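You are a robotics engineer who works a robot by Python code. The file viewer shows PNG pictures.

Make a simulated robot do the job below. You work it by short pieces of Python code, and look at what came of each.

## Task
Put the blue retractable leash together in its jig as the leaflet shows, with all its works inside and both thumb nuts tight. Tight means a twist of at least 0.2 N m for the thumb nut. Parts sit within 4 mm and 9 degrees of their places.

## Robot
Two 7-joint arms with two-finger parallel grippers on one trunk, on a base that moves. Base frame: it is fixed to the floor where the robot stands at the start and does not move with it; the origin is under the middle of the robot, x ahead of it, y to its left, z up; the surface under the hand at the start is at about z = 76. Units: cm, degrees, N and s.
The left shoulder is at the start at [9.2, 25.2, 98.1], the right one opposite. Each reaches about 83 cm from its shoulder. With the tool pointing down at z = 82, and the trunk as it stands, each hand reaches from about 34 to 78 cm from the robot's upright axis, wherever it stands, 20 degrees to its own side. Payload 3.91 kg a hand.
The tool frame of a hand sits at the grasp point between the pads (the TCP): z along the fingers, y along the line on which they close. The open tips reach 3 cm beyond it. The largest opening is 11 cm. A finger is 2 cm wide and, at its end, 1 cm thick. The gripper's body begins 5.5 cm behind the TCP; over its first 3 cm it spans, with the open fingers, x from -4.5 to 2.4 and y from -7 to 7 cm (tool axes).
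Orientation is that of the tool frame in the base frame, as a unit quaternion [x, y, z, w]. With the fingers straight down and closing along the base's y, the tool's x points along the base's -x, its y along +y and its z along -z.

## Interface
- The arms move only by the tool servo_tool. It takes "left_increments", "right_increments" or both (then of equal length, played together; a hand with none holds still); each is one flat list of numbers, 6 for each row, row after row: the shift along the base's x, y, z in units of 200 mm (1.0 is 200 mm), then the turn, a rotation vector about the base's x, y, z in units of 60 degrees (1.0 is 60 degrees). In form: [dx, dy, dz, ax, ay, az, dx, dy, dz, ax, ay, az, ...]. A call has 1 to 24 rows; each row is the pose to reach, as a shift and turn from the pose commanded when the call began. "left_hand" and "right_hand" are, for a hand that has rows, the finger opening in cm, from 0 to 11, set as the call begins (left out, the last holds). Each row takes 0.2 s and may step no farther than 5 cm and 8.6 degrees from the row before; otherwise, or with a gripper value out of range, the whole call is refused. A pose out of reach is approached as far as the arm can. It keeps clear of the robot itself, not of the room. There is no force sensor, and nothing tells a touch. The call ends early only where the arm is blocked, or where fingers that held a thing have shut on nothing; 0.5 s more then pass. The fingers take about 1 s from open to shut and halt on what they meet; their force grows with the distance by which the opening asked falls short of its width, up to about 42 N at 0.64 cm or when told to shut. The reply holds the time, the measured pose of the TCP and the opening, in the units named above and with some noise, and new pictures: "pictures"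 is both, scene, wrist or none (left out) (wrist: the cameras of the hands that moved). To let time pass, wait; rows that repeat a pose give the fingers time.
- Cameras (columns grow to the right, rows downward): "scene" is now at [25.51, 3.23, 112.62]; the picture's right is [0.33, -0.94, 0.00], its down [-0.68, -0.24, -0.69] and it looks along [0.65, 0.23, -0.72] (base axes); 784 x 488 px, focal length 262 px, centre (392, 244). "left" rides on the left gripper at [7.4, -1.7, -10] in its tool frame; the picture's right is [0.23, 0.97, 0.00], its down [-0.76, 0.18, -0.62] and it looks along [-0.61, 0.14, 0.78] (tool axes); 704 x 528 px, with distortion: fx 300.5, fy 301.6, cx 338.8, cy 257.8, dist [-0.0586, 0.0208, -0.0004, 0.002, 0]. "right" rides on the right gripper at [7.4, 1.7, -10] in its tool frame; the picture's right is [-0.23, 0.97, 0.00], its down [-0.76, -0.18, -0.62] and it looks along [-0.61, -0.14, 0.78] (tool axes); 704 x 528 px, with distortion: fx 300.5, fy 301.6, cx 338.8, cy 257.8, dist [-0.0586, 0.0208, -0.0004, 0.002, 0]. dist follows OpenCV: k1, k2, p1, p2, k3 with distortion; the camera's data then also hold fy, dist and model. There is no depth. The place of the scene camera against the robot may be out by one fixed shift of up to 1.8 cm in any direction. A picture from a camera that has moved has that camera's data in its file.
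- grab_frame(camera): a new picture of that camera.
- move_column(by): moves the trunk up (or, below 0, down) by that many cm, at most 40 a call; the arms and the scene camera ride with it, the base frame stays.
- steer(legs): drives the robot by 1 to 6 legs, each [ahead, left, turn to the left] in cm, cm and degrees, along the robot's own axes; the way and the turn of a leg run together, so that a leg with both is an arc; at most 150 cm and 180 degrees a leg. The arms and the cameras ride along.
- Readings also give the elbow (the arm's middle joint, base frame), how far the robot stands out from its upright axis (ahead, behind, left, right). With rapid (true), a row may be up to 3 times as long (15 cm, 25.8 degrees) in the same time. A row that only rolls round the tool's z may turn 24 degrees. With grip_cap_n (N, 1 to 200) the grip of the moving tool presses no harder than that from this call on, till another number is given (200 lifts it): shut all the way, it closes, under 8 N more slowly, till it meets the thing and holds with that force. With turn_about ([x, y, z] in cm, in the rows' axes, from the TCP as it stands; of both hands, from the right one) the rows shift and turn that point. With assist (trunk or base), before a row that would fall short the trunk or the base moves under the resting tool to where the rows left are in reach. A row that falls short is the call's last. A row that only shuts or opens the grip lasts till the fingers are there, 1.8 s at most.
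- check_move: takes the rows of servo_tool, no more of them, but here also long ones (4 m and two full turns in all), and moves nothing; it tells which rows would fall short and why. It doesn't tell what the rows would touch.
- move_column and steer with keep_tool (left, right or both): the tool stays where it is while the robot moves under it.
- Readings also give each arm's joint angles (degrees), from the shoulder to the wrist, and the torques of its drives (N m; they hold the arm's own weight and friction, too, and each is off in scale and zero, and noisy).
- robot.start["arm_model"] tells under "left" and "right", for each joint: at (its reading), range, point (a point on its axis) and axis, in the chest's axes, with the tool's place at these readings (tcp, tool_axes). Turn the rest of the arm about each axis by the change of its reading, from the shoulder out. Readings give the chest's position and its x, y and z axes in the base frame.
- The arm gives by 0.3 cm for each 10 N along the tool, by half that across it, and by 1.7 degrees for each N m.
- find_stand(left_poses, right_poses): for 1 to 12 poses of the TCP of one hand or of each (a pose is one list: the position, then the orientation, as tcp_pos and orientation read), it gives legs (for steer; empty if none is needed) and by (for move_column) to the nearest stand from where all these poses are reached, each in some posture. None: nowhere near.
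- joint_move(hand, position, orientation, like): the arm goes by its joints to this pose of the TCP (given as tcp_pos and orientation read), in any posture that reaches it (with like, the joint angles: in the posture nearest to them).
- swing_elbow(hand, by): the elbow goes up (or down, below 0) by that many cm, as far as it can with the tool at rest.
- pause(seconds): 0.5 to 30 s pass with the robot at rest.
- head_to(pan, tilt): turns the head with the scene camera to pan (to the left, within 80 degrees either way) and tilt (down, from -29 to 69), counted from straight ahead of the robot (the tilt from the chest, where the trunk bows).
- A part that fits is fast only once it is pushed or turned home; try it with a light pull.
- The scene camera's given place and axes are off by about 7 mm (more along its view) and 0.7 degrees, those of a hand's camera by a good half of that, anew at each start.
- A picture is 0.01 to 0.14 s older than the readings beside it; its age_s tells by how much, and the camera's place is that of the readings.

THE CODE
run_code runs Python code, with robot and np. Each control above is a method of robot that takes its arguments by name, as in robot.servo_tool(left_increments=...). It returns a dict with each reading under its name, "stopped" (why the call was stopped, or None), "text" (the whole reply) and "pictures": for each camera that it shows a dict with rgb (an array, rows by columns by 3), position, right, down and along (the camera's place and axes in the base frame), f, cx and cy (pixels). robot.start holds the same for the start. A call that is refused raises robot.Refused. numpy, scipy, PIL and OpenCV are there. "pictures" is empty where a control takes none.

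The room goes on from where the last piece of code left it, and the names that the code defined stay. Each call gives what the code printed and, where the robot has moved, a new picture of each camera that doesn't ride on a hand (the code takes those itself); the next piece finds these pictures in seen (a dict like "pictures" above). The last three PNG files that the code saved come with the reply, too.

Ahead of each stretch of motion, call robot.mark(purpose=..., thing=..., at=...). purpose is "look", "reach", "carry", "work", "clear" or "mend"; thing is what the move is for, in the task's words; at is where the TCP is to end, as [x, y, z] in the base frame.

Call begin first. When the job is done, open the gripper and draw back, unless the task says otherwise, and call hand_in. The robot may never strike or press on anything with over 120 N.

Request:
begin()

```text
The code runs in /workdir/runs/start0.
time_s: 0.0
left_tcp_pos: [42.19, 26.5, 100.55]
left_orientation: [-0.001, 1.0, 0.0, 0.0]
left_grip_width: 11.01
left_joint angles: [143.6, 54.7, -70.1, 115.1, -64.9, 115.2, -112.1]
left_joint torques: [15.55, -2.44, 4.85, -2.15, 0.02, -0.04, -0.1]
left_elbow: [29.59, 50.85, 105.72]
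right_tcp_pos: [47.95, -16.43, 107.83]
right_orientation: [0.0, 1.0, 0.0, 0.0]
right_grip_width: 11.0
right_joint angles: [154.4, 32.5, -77.4, 91.6, -63.5, 115.2, -112.2]
right_joint torques: [15.01, 0.31, 6.27, -1.45, 0.16, -0.05, -0.19]
right_elbow: [35.09, -41.07, 112.46]
trunk travel left (down, up): [-24.0, 27.4]
robot x, y, heading: [0.2, 0.19, 0.0]
stands out: [52.7, 32.2, 58.1, 47.9]
chest position: [7.53, -0.04, 99.34]
chest axes: [[0.8014, 0.0, -0.5982], [0.0, 1.0, 0.0], [0.5982, 0.0, 0.8014]]
head pan, tilt: [19.2, 46.3]
at 0 s; pictures: scene
```

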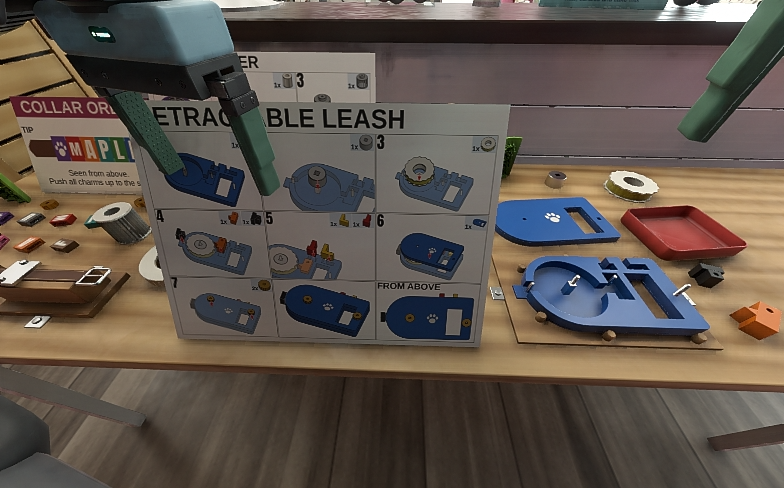

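```python
from PIL import Image
import cv2, json
print(robot.start.keys())
print(robot.start['text'])
print(robot.start['arm_model'])
def save(p,name,scale=1,crop=None):
    im=Image.fromarray(np.asarray(p['rgb']).astype(np.uint8))
    if crop: im=im.crop(crop)
    if scale!=1: im=im.resize((int(im.width*scale),int(im.height*scale)),Image.LANCZOS)
    im.save(name)
r=robot.grab_frame(camera='scene'); s0=r['pictures']['scene']
print({k:v for k,v in s0.items() if k!='rgb'})
save(s0,'a.png',4,(140,95,520,355))
r=robot.grab_frame(camera='left'); l0=r['pictures']['left']; save(l0,'b.png',1.5)
r=robot.grab_frame(camera='right'); r0=r['pictures']['right']; save(r0,'c.png',1.5)
print({k:v for k,v in r0.items() if k!='rgb'})
```

```text
dict_keys(['stopped', 'text', 'time_s', 'left_tcp_pos', 'left_orientation', 'left_grip_width', 'left_joint angles', 'left_joint torques', 'left_elbow', 'right_tcp_pos', 'right_orientation', 'right_grip_width', 'right_joint angles', 'right_joint torques', 'right_elbow', 'trunk travel left (down, up)', 'robot x, y, heading', 'stands out', 'chest position', 'chest axes', 'head pan, tilt', 'pictures', 'arm_model'])
time_s: 0.0
left_tcp_pos: [42.19, 26.5, 100.55]
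left_orientation: [-0.001, 1.0, 0.0, 0.0]
left_grip_width: 11.01
left_joint angles: [143.6, 54.7, -70.1, 115.1, -64.9, 115.2, -112.1]
left_joint torques: [15.55, -2.44, 4.85, -2.15, 0.02, -0.04, -0.1]
left_elbow: [29.59, 50.85, 105.72]
right_tcp_pos: [47.95, -16.43, 107.83]
right_orientation: [0.0, 1.0, 0.0, 0.0]
right_grip_width: 11.0
right_joint angles: [154.4, 32.5, -77.4, 91.6, -63.5, 115.2, -112.2]
right_joint torques: [15.01, 0.31, 6.27, -1.45, 0.16, -0.05, -0.19]
right_elbow: [35.09, -41.07, 112.46]
trunk travel left (down, up): [-24.0, 27.4]
robot x, y, heading: [0.2, 0.19, 0.0]
stands out: [52.7, 32.2, 58.1, 47.9]
chest position: [7.53, -0.04, 99.34]
chest axes: [[0.8014, 0.0, -0.5982], [0.0, 1.0, 0.0], [0.5982, 0.0, 0.8014]]
head pan, tilt: [19.2, 46.3]
{'left': {'at': [143.56, 54.71, -70.07, 115.13, -64.86, 115.16, -112.05], 'range': [[-66.0, 170.0], [-23.0, 147.0], [-147.0, 147.0], [2.0, 144.0], [-164.0, 164.0], [-115.0, 115.0], [-172.0, 172.0]], 'point': [[2.0, 18.2, 0.0], [2.0, 25.2, 0.0], [5.43, 33.35, 4.64], [13.96, 50.73, 17.93], [15.31, 44.02, 25.59], [15.7, 26.5, 36.97], [18.99, 26.5, 32.56]], 'axis': [[0.0, -1.0, 0.0], [-0.8045, 0.0, 0.5939], [-0.3431, -0.8162, -0.4648], [0.9216, -0.197, -0.3345], [-0.0186, 0.8384, -0.5448], [0.7425, 0.3764, 0.554], [-0.5981, 0.0004, 0.8014]], 'slides': [False, False, False, False, False, False, False], 'tcp': [27.06, 26.5, 21.74], 'tool_axes': [[-0.8014, -0.001, -0.5981], [-0.0006, 1.0, -0.0009], [0.5981, -0.0004, -0.8014]]}, 'right': {'at': [154.43, 32.48, -77.41, 91.62, -63.53, 115.16, -112.2], 'range': [[-66.0, 170.0], [-23.0, 147.0], [-147.0, 147.0], [2.0, 144.0], [-164.0, 164.0], [-115.0, 115.0], [-172.0, 172.0]], 'point': [[2.0, -18.2, 0.0], [2.0, -25.2, 0.0], [5.64, -30.56, 7.6], [14.21, -40.6, 27.03], [15.49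, -33.9, 34.71], [15.89, -16.39, 46.1], [19.18, -16.39, 41.7]], 'axis': [[0.0, -1.0, 0.0], [0.9021, 0.0, -0.4316], [0.3641, -0.537, 0.761], [-0.9309, -0.1839, 0.3156], [0.0192, 0.8382, 0.5451], [-0.7415, 0.3777, -0.5546], [0.5989, -0.0002, -0.8008]], 'slides': [False, False, False, False, False, False, False], 'tcp': [27.27, -16.4, 30.88], 'tool_axes': [[-0.8008, -0.0001, -0.5989], [0.0, 1.0, -0.0002], [0.5989, -0.0002, -0.8008]]}}
{'position': array([ 25.51,   3.23, 112.62]), 'right': array([ 0.3293, -0.9442,  0.    ]), 'down': array([-0.6828, -0.2381, -0.6908]), 'along': array([ 0.6522,  0.2274, -0.7231]), 'f': 261.7, 'cx': 392.0, 'cy': 244.0, 'age_s': 0.03}
{'position': array([ 40.37, -14.66, 117.82]), 'right': array([ 0.2271,  0.9739, -0.0011]), 'down': array([ 0.7615, -0.1769,  0.6236]), 'along': array([ 0.6071, -0.1424, -0.7818]), 'f': 300.5, 'cx': 338.8, 'cy': 257.8, 'fy': 301.6, 'dist': array([-0.0586,  0.0208, -0.0004,  0.002 ,  0.    ]), 'model': 'radial', 'age_s': 0.02}
at 0 s; pictures: a.png, b.png, c.png
```

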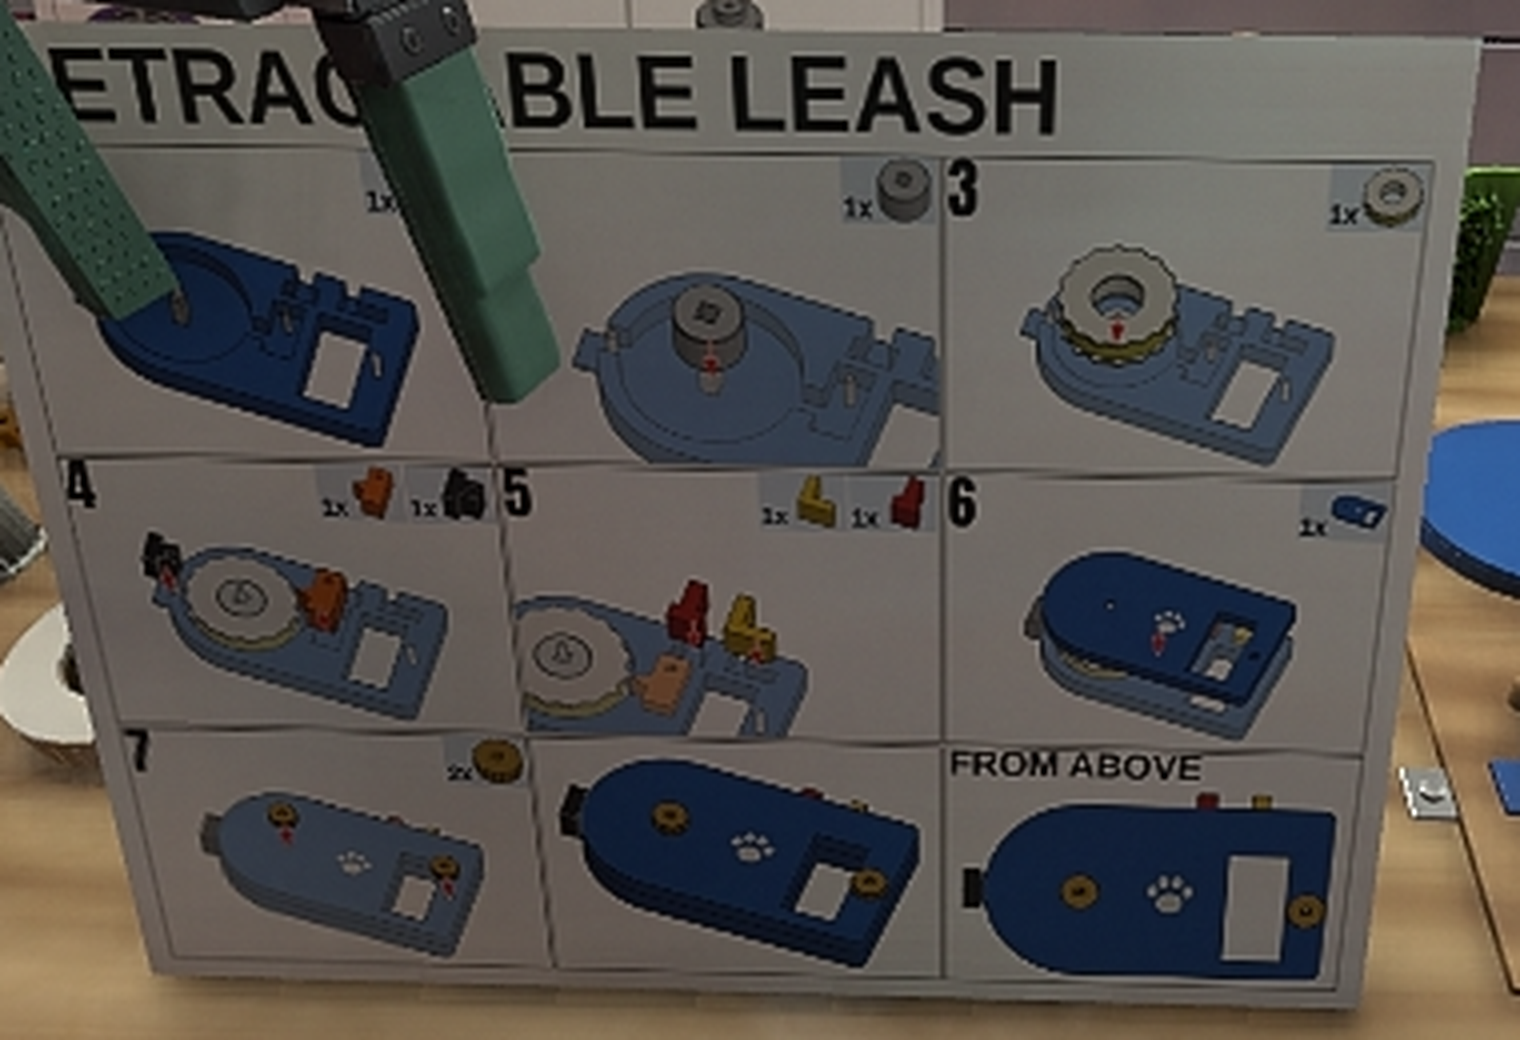

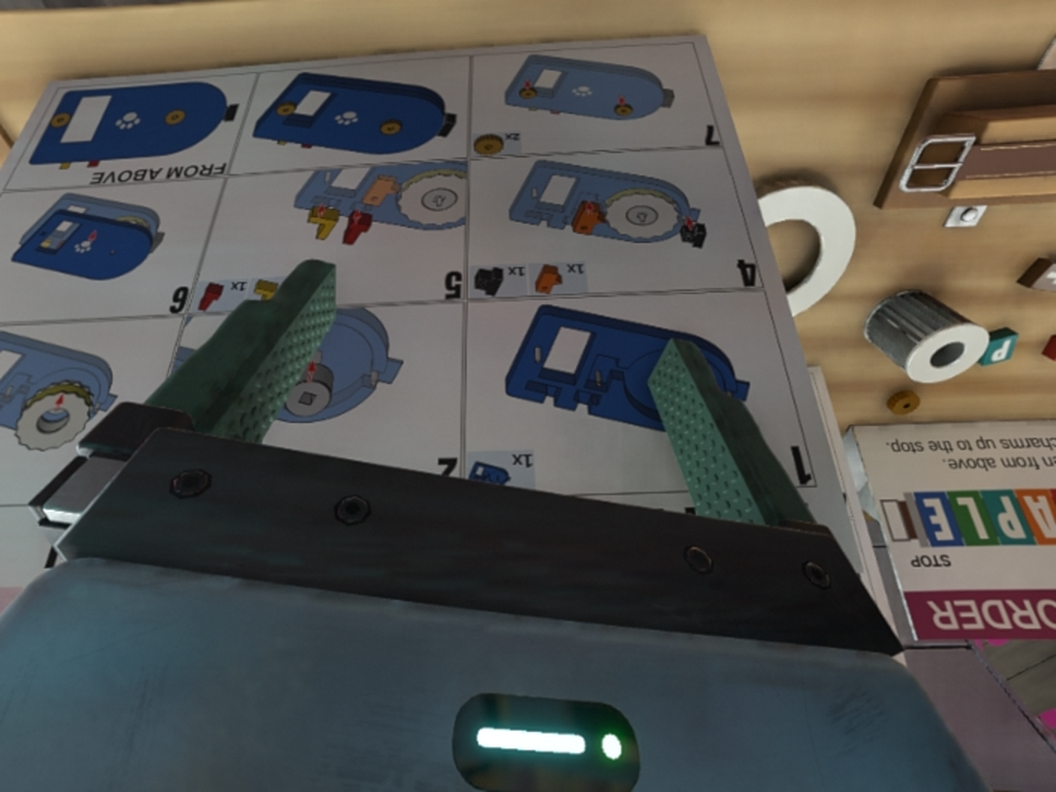

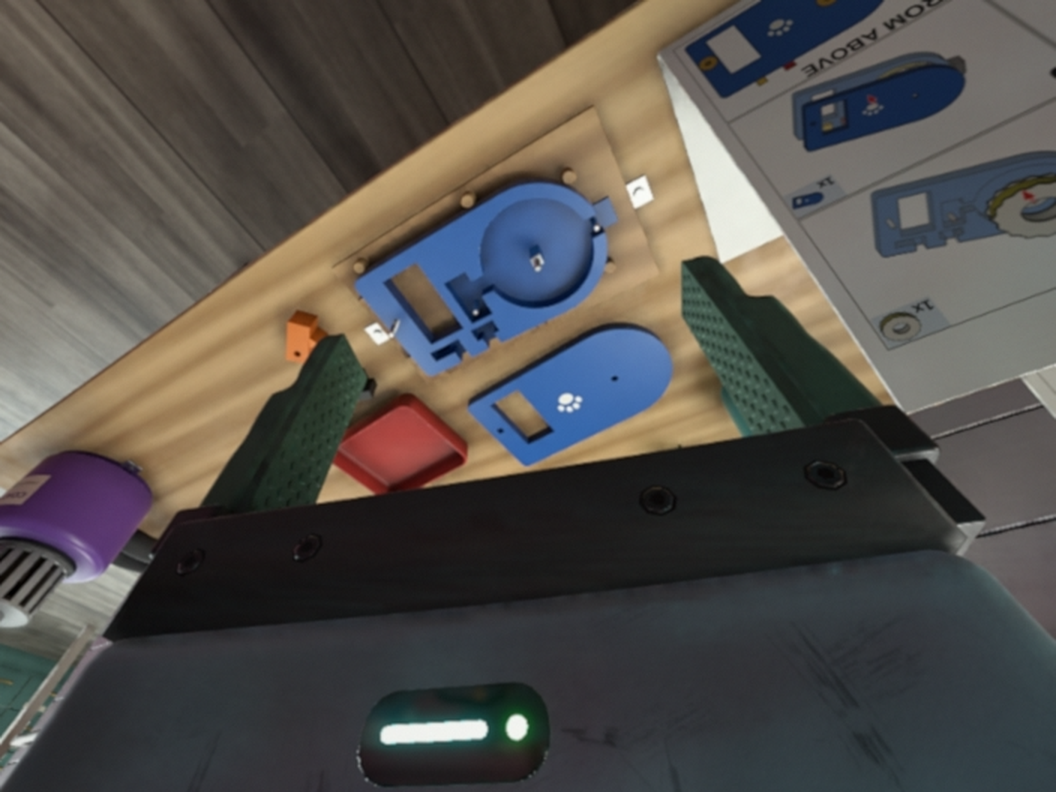

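```python
def avg(cam,n=6):
    ims=[];p=None
    for i in range(n):
        p=robot.grab_frame(camera=cam)['pictures'][cam]; ims.append(np.asarray(p['rgb']).astype(float))
    p=dict(p); p['rgb']=np.mean(ims,0); return p
s0=avg('scene'); l0=avg('left'); r0=avg('right')
save(s0,'a.png',4.5,(470,130,784,380))
im=Image.fromarray(l0['rgb'].astype(np.uint8)).rotate(180).crop((150,180,704,528)); im=im.resize((int(im.width*3),int(im.height*3)),Image.LANCZOS); im=Image.fromarray(np.clip(np.asarray(im)*1.6,0,255).astype(np.uint8)); im.save('b.png')
save(s0,'c.png',4,(0,40,400,350))
```

```text
at 0 s; pictures: a.png, b.png, c.png
```

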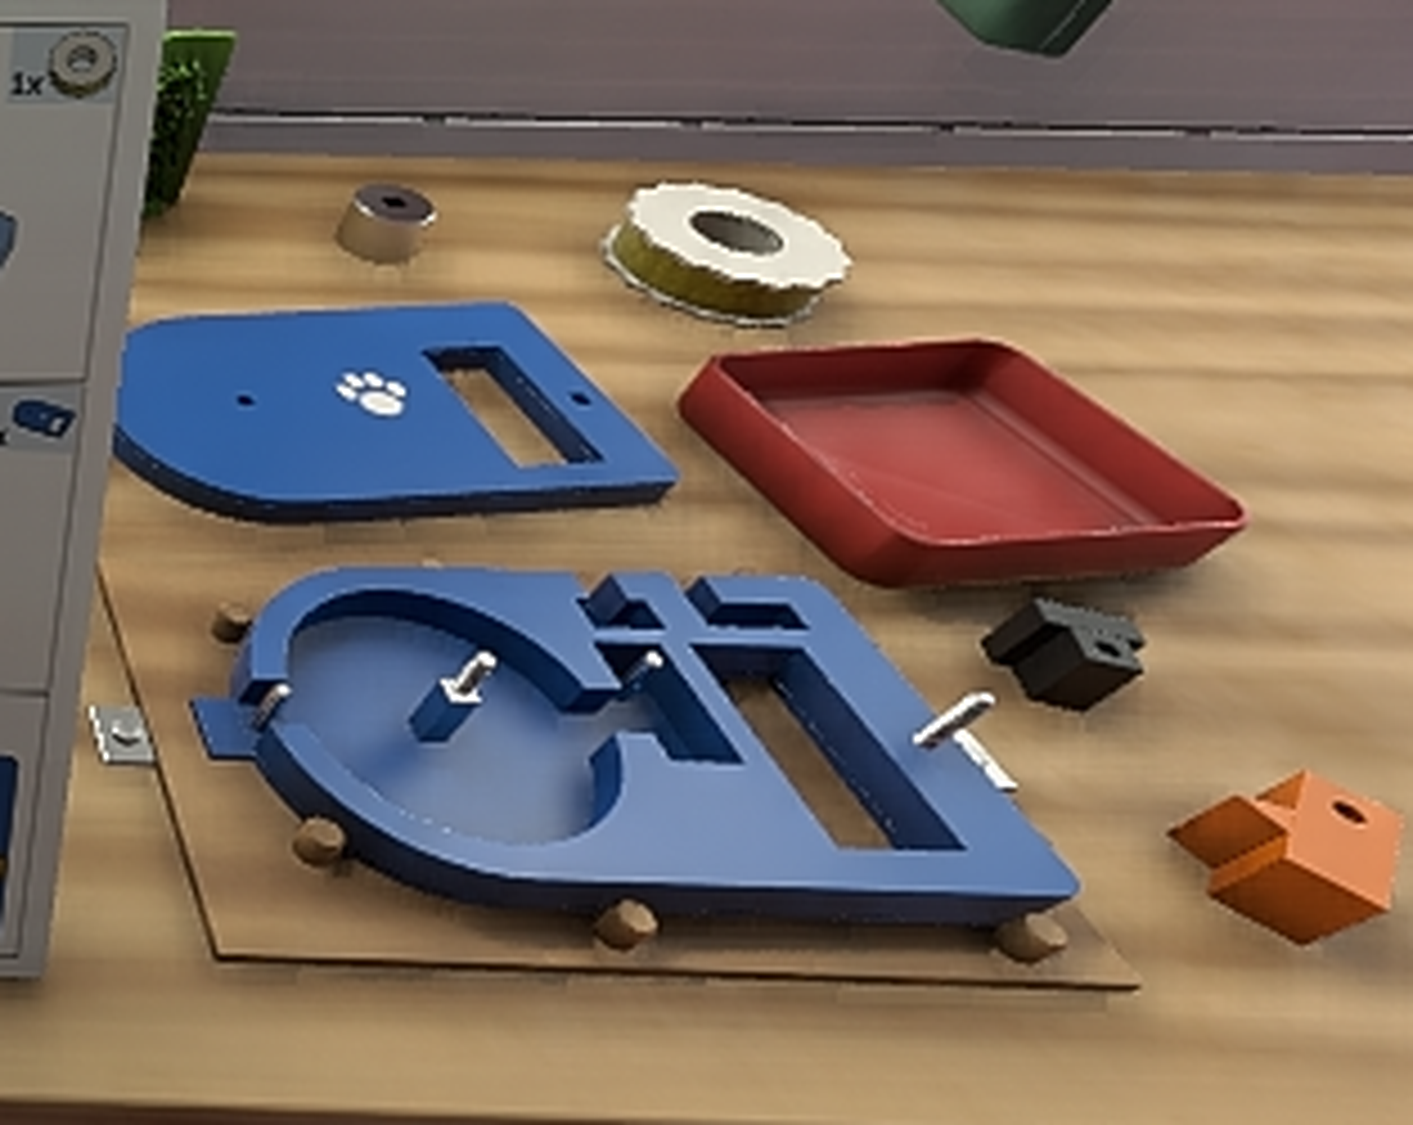

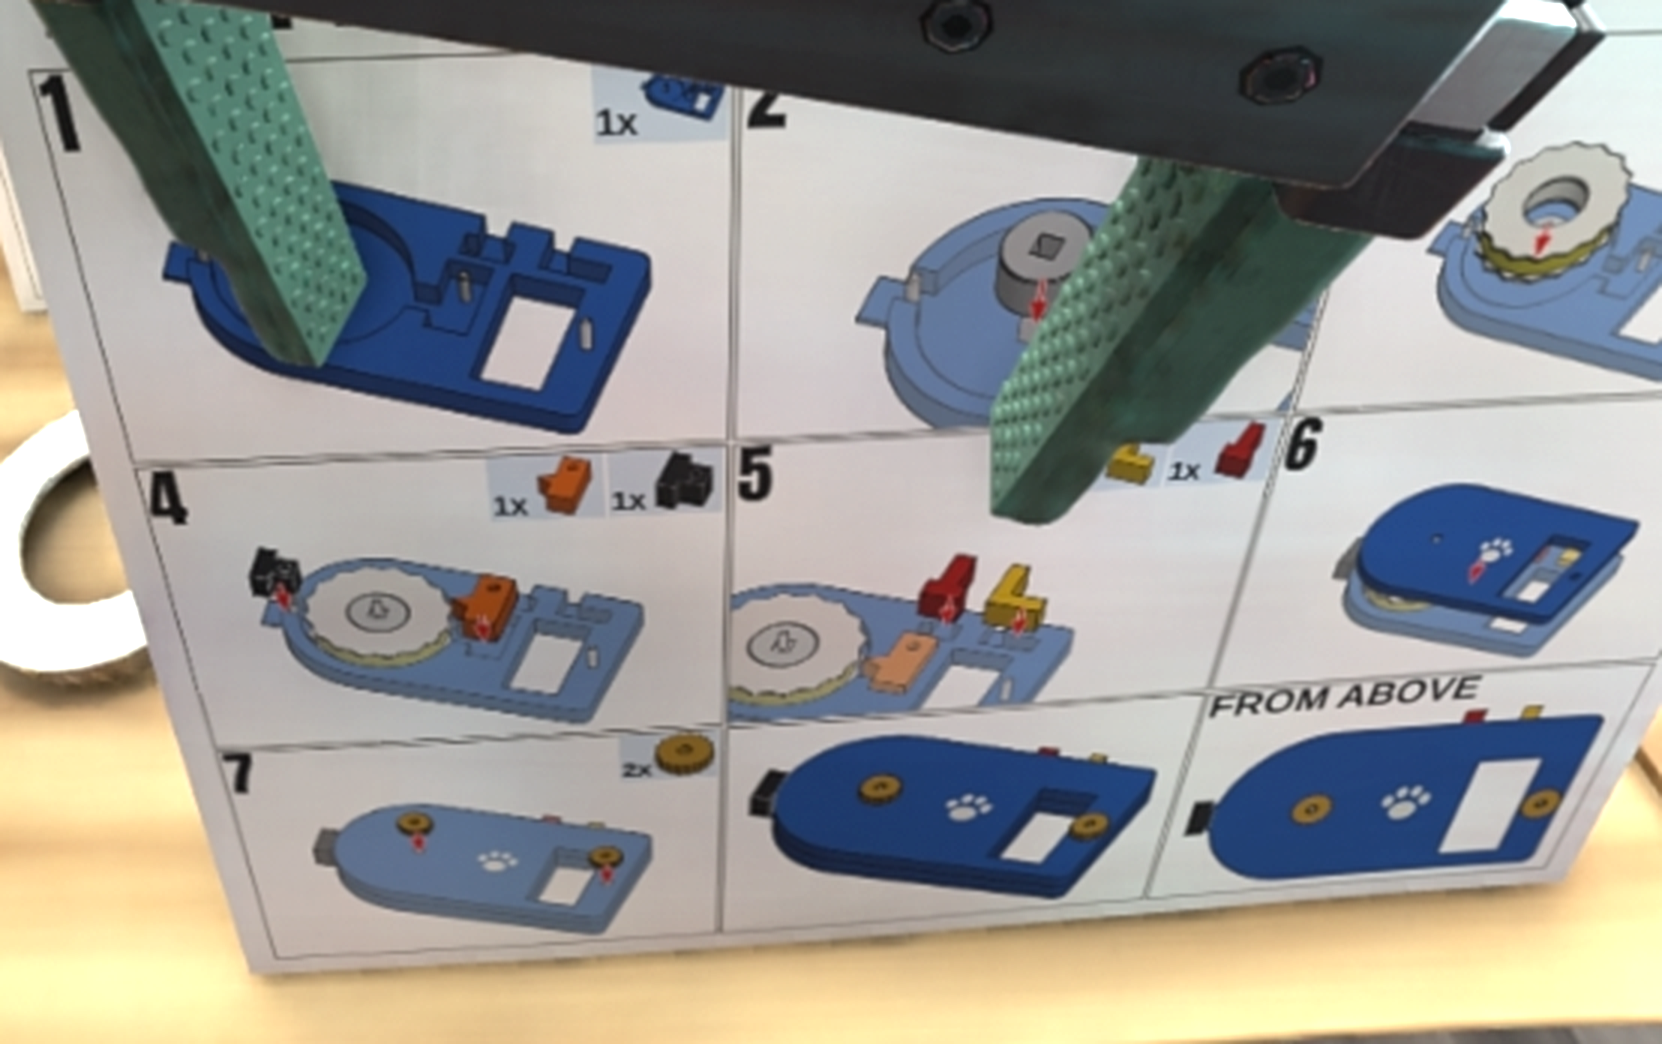

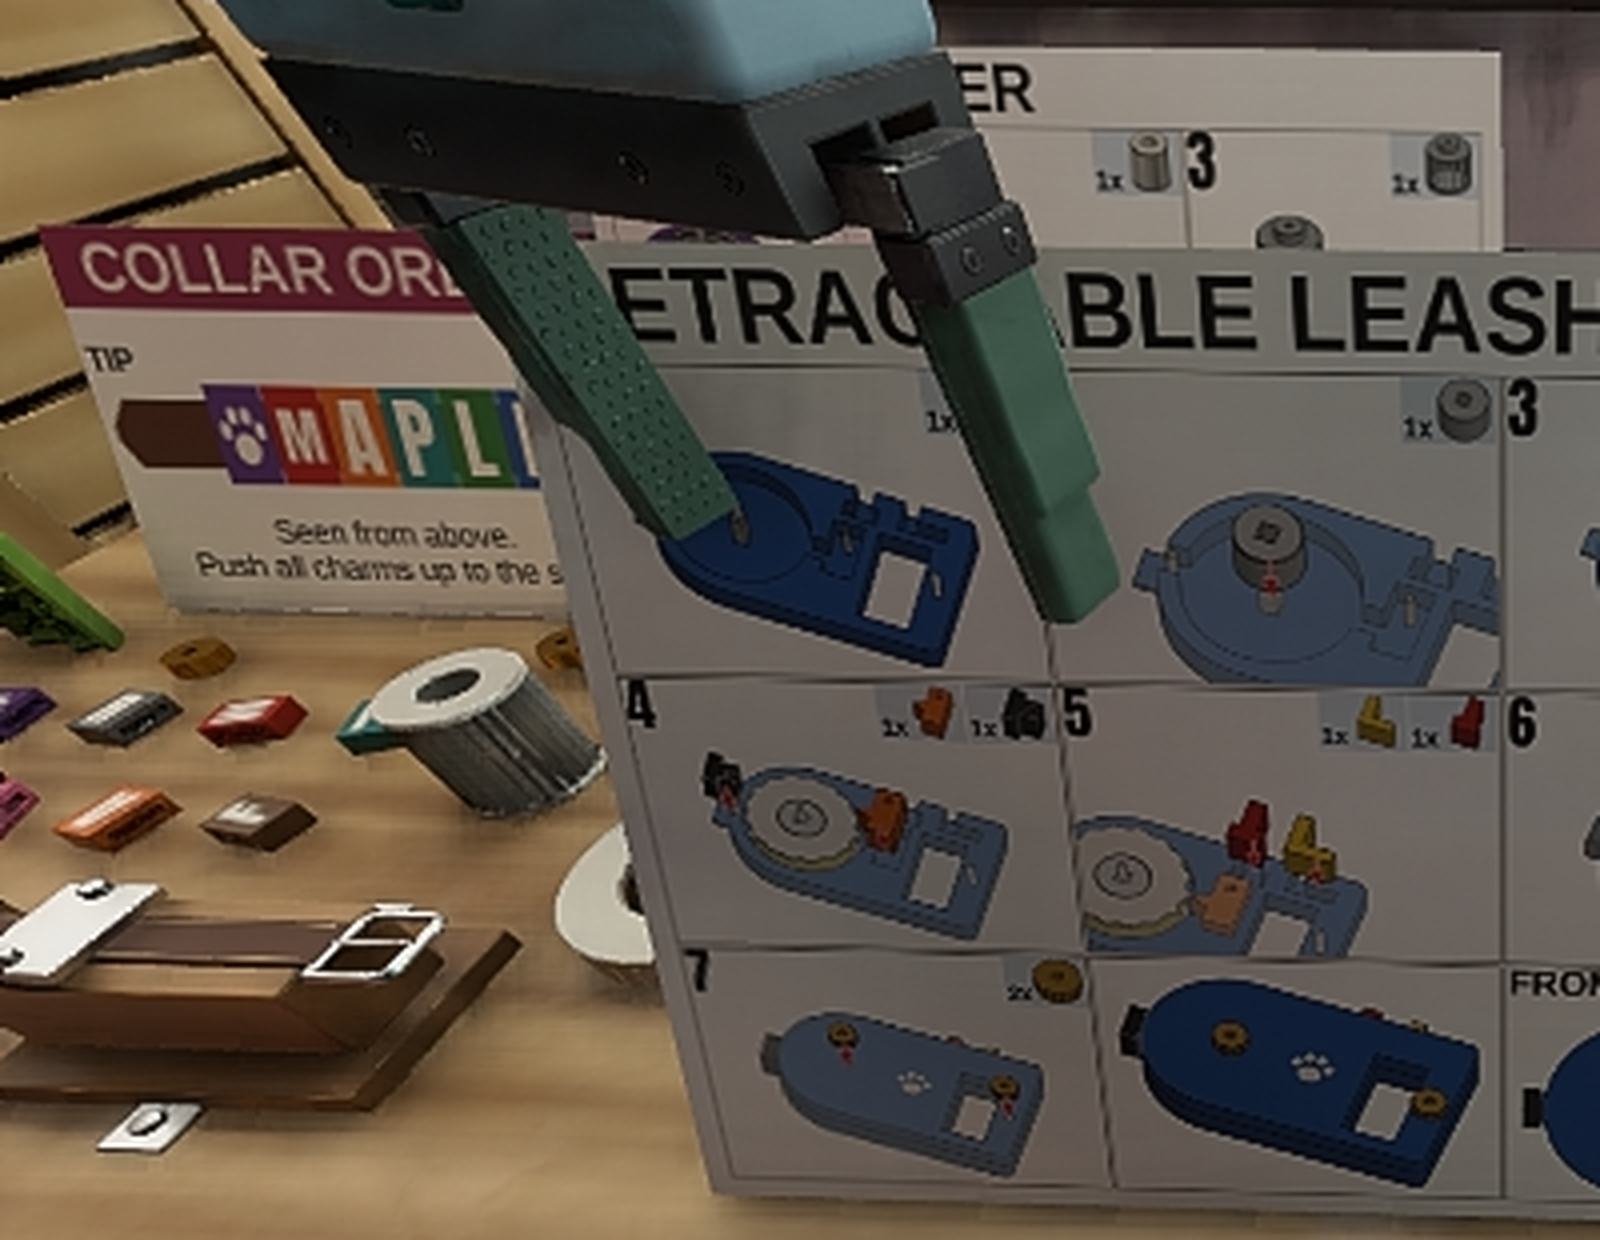

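```python
def ray(p,u,v):
    if 'dist' in p and p.get('dist') is not None:
        K=np.array([[p['f'],0,p['cx']],[0,p['fy'],p['cy']],[0,0,1]],float)
        x,y=cv2.undistortPoints(np.array([[[u,v]]],float),K,np.array(p['dist'],float))[0,0]
    else:
        x=(u-p['cx'])/p['f']; y=(v-p['cy'])/p['f']
    d=x*np.array(p['right'])+y*np.array(p['down'])+np.array(p['along'])
    return np.array(p['position'],float),d/np.linalg.norm(d)
def onz(p,u,v,z):
    o,d=ray(p,u,v); return o+d*(z-o[2])/d[2]
def proj(p,X):
    X=np.atleast_2d(np.array(X,float))-np.array(p['position'])
    c=np.stack([X@p['right'],X@p['down'],X@p['along']],1)
    x=c[:,0]/c[:,2]; y=c[:,1]/c[:,2]
    if p.get('dist') is not None:
        k1,k2,p1,p2,k3=p['dist']; r2=x*x+y*y; s=1+k1*r2+k2*r2*r2+k3*r2**3
        xd=x*s+2*p1*x*y+p2*(r2+2*x*x); yd=y*s+p1*(r2+2*y*y)+2*p2*x*y
        return np.stack([p['f']*xd+p['cx'],p['fy']*yd+p['cy']],1)
    return np.stack([p['f']*x+p['cx'],p['f']*y+p['cy']],1)
np.set_printoptions(precision=2,suppress=True)
for n,(u,v) in dict(nut1=(49,206),nut2=(140,204),drum=(556,184),spool=(631,192),edgeL=(0,357),edgeR=(783,384),backL=(520,165),backR=(783,168),leafL=(179,339),leafR=(479,347),pawl=(755,330),guide=(706,281)).items():
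    print(n,onz(s0,u,v,76))
robot.mark(purpose='look',thing='the leash parts on the table',at=[42.2,26.5,100.5])
r=robot.head_to(pan=58,tilt=40); s1=avg('scene'); save(s1,'a.png',2)
```

```text
nut1 [44.31 91.4  76.  ]
nut2 [51.57 72.79 76.  ]
drum [ 91.34 -16.85  76.  ]
spool [ 93.56 -33.5   76.  ]
edgeL [20.64 58.4  76.  ]
edgeR [ 51.62 -40.7   76.  ]
backL [98.06 -8.34 76.  ]
backR [119.6  -74.86  76.  ]
leafL [30.64 37.43 76.  ]
leafR [43.65 -3.4  76.  ]
pawl [ 59.6 -41.5  76. ]
guide [ 67.93 -38.67  76.  ]
at 1 s; pictures: scene, a.png
```

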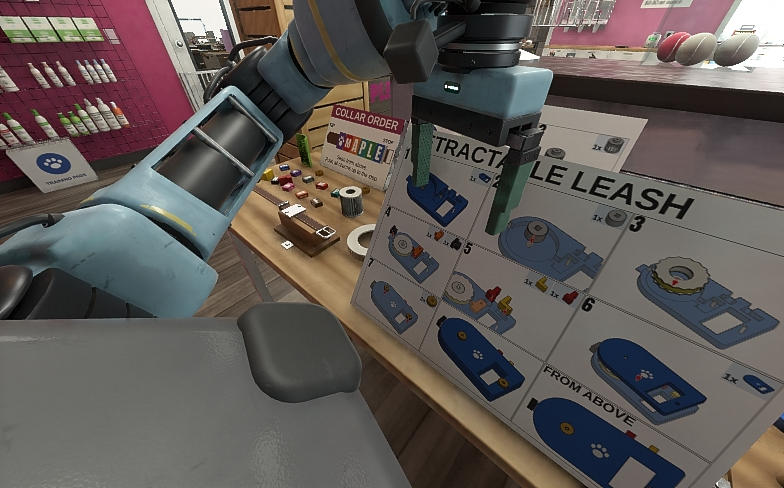

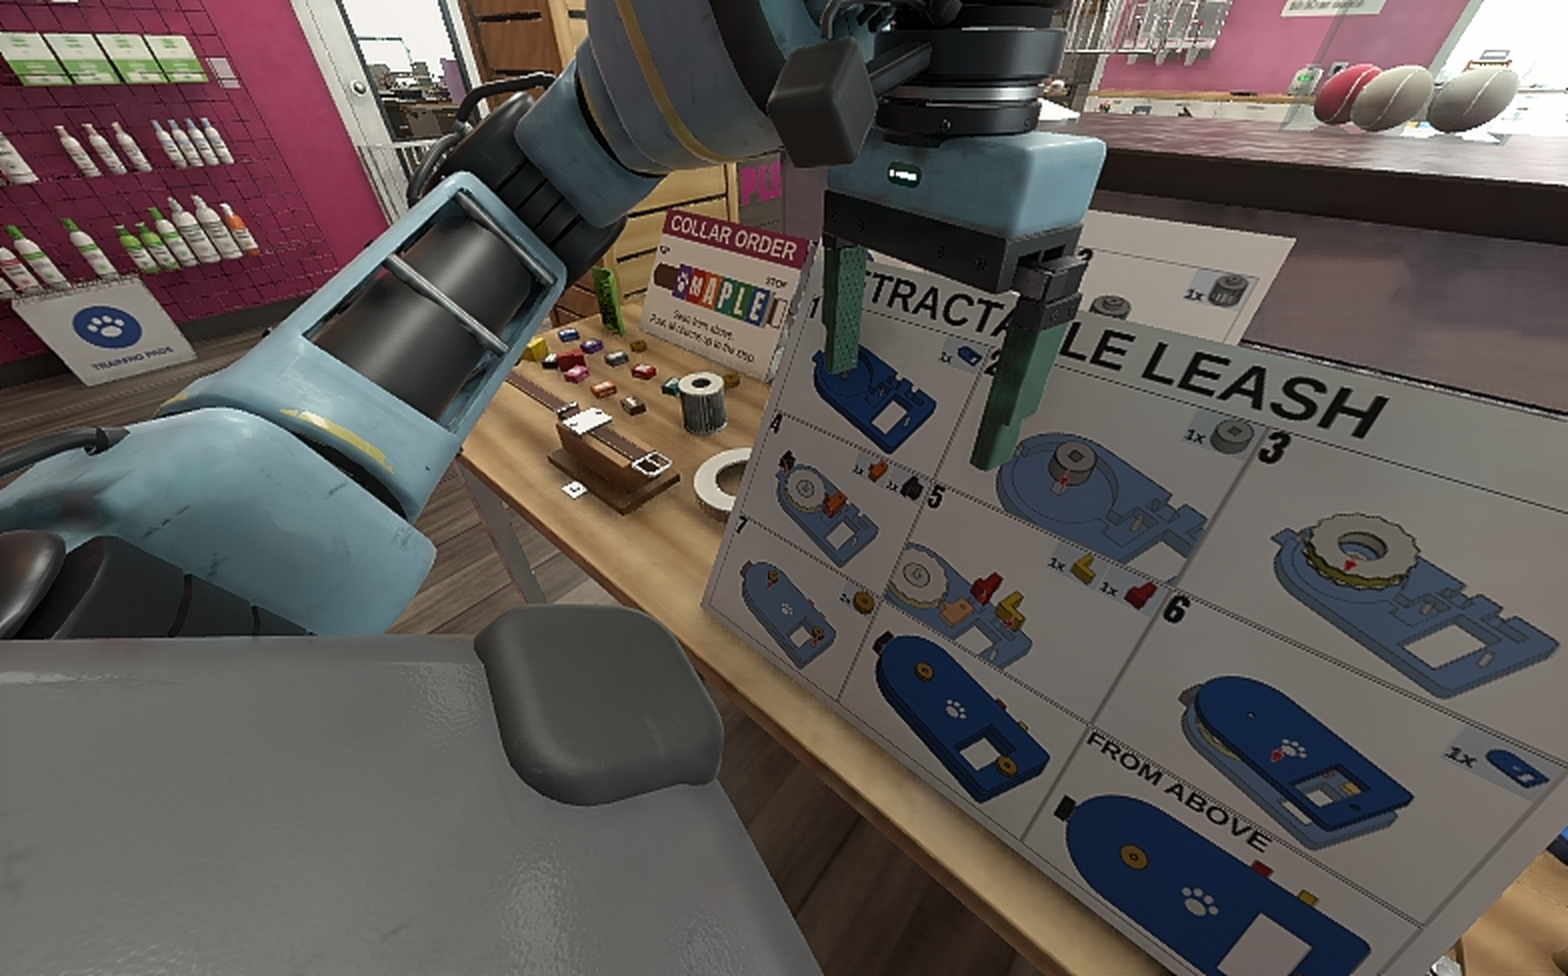

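```python
save(s1,'a.png',8,(240,120,400,260))
for n,(u,v) in dict(yel=(269,178),red=(284,181),nut1=(319,174),nut2=(365,191)).items():
    print(n,onz(s1,u,v,76))
print({k:v for k,v in s1.items() if k!='rgb'})
r=robot.head_to(pan=-25,tilt=45); s2=avg('scene'); save(s2,'b.png',2)
print({k:v for k,v in s2.items() if k!='rgb'})
```

```text
yel [29.61 95.91 76.  ]
red [33.15 91.23 76.  ]
nut1 [44.24 90.23 76.  ]
nut2 [51.78 71.98 76.  ]
{'position': array([ 21.8 ,   8.91, 113.74]), 'right': array([ 0.85, -0.53,  0.  ]), 'down': array([-0.34, -0.55, -0.77]), 'along': array([ 0.41,  0.65, -0.64]), 'f': 261.7, 'cx': 392.0, 'cy': 244.0, 'age_s': 0.05}
{'position': array([ 25.28,  -4.21, 112.84]), 'right': array([-0.42, -0.91,  0.  ]), 'down': array([-0.64,  0.3 , -0.71]), 'along': array([ 0.64, -0.3 , -0.71]), 'f': 261.7, 'cx': 392.0, 'cy': 244.0, 'age_s': 0.026}
at 3 s; pictures: scene, a.png, b.png
```

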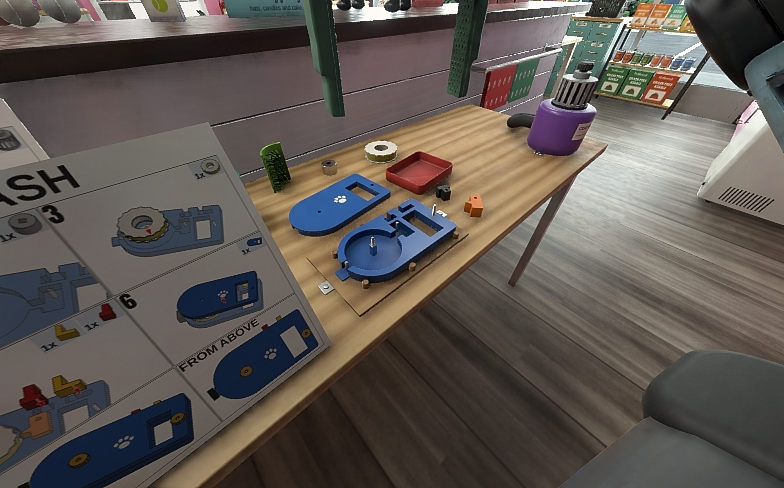

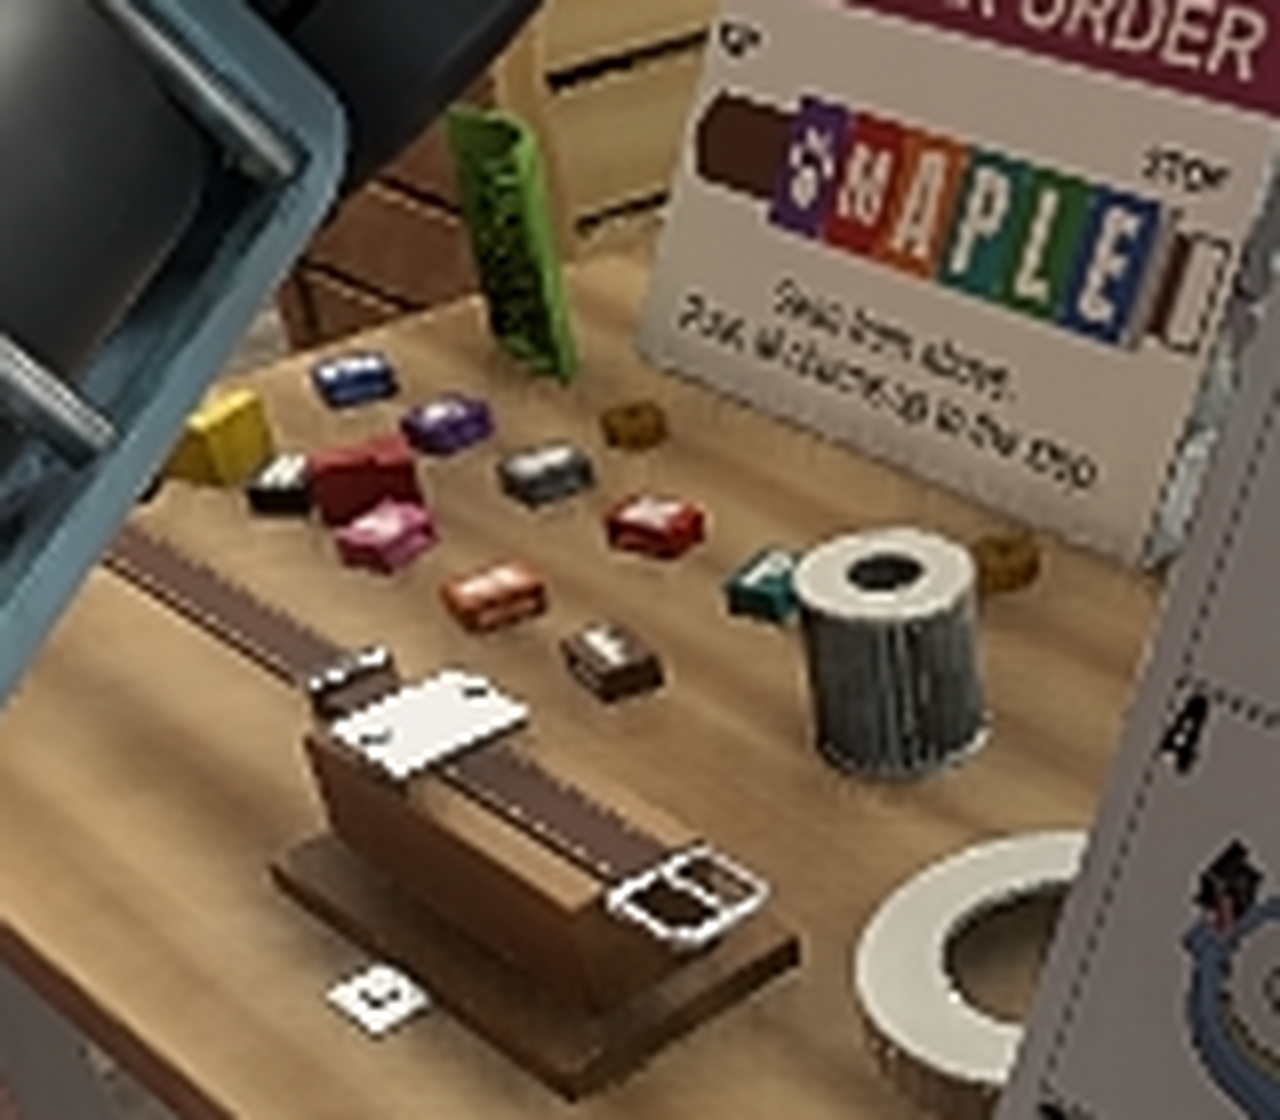

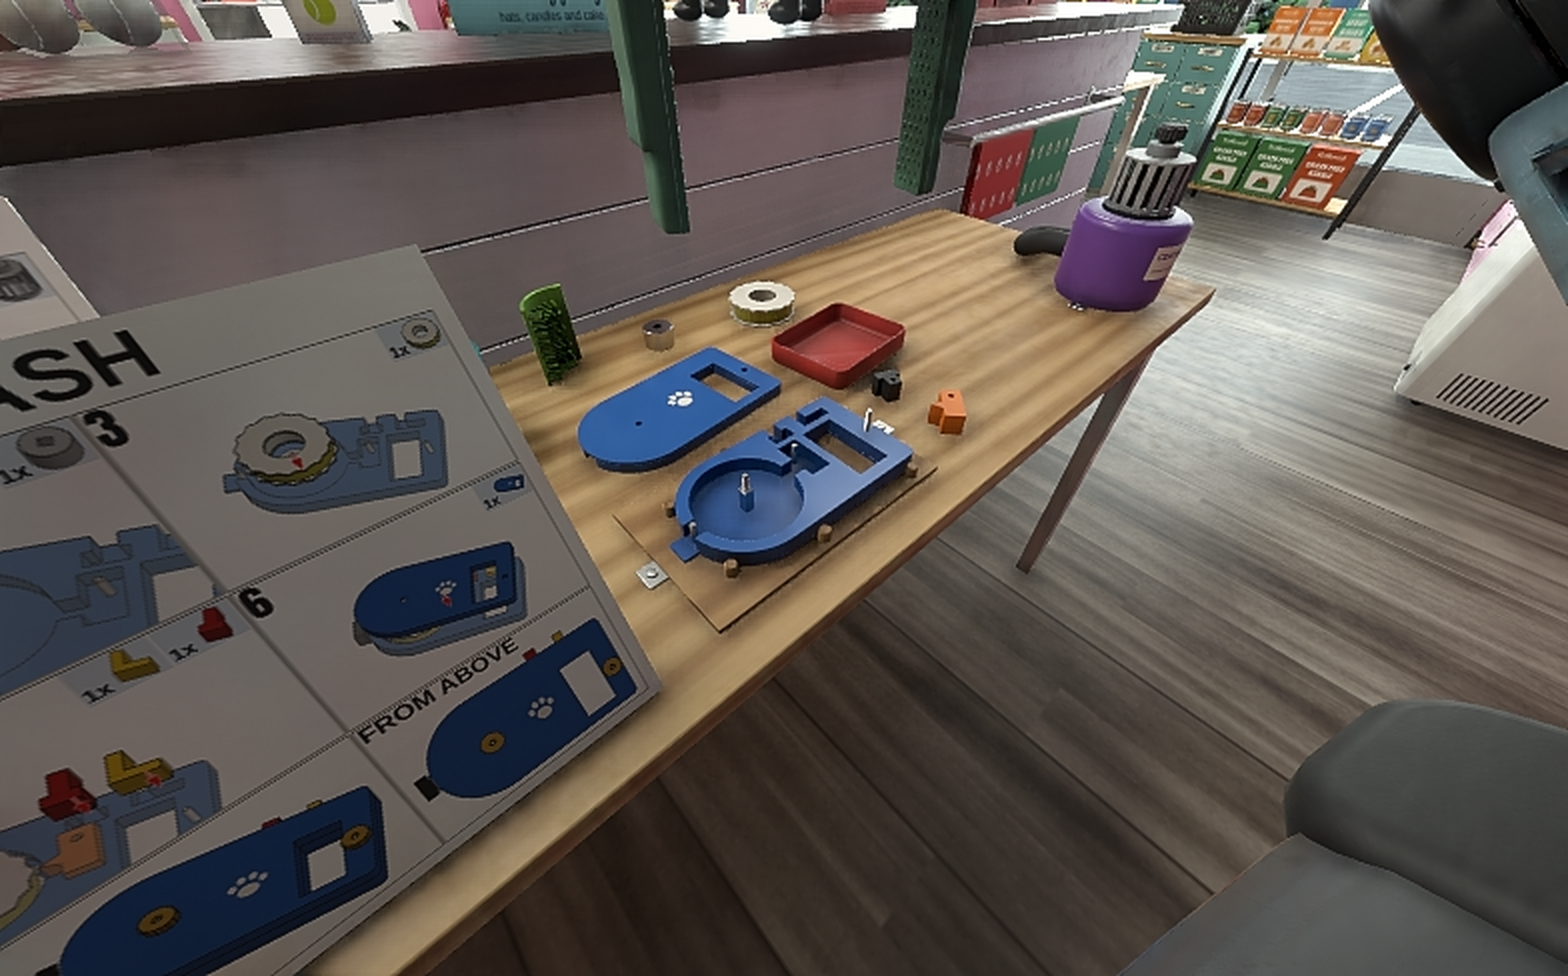

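```python
def tri(obs):
    A=np.zeros((3,3)); b=np.zeros(3)
    for p,u,v in obs:
        o,d=ray(p,u,v); M=np.eye(3)-np.outer(d,d); A+=M; b+=M@o
    X=np.linalg.solve(A,b)
    res=[(proj(p,X)[0]-[u,v]).round(1).tolist() for p,u,v in obs]
    return X,res
TH=np.radians(17.4)
U=np.array([np.cos(TH),np.sin(TH),0]); V=np.array([-np.sin(TH),np.cos(TH),0])
def uvz(X): X=np.array(X); return np.array([X@U,X@V,X[2]])
def onplane(p,u,v,n,c):
    o,d=ray(p,u,v); return o+d*(c-o@n)/(d@n)
print('leaf top R',uvz(onplane(s0,510,105,V,-16.3)), uvz(onplane(s2,208,123,V,-16.3)))
print('leaf top tri',tri([(s0,510,105),(s2,208,123)]))
print('leaf2 top R tri',uvz(tri([(s0,375,53),(s1,648,119.5),(s2,3,99)])[0]))
for n,(u,v) in dict(e1=(160,487),e2=(607,144.5),e3=(472,104.5),brush=(281,189),dryer=(553,150),jig1=(361,315),jig2=(468,233.5),jig3=(306,258)).items(): print(n,uvz(onz(s2,u,v,76)))
# stud tops
def z0(x,y): return 470+x/4.5-0.5,130+y/4.5-0.5
print('stud1',tri([(s0,*z0(485,657)),(s2,372,237.5),(r0,538/1.5,263/1.5)]))
print('stud2',tri([(s0,*z0(985,697)),(s2,433.5,205),(r0,391/1.5,335/1.5)]))
print('win corner near-right',tri([(s0,*z0(967,850)),(s2,442.5,229.5),(r0,386/1.5,280/1.5)]))
print('jig corner',tri([(s0,*z0(216,955)),(s2,361,315),(r0,594/1.5,106/1.5)]))
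print('lid hole',tri([(s0,*z0(245,400)),(s2,319,211.5),(r0,614/1.5,378/1.5)]))
save(s2,'a.png',6,(270,130,500,320))
save(r0,'b.png',5,(170,80,470,330))
```

```text
leaf top R [ 56.03 -16.3  102.57] [ 56.14 -16.3  102.61]
leaf top tri (array([ 58.27,   1.21, 102.63]), [[0.1, -0.4], [0.2, 0.4]])
leaf2 top R tri [ 81.97   0.21 102.49]
e1 [39.98  5.22 76.  ]
e2 [  37.07 -117.8    76.  ]
e3 [  89.32 -118.1    76.  ]
brush [ 83.41 -28.85  76.  ]
dryer [  46.99 -101.1    76.  ]
jig1 [ 41.74 -22.19  76.  ]
jig2 [ 41.78 -50.08  76.  ]
jig3 [ 58.27 -21.82  76.  ]
stud1 (array([ 56.7 , -15.3 ,  81.11]), [[1.5, 1.4], [2.0, 0.6], [4.3, 2.2]])
stud2 (array([ 60.64, -30.47,  80.86]), [[0.8, 0.5], [2.6, 0.1], [4.2, 1.2]])
win corner near-right (array([ 55.94, -29.82,  78.51]), [[-0.7, 1.0], [1.9, -0.9], [2.8, 0.6]])
jig corner (array([46.6 , -8.81, 75.42]), [[0.9, 0.0], [0.7, 0.9], [1.5, 1.0]])
lid hole (array([74.88, -9.43, 75.91]), [[0.2, 0.6], [2.0, 0.5], [2.9, 1.4]])
at 3 s; pictures: a.png, b.png
```

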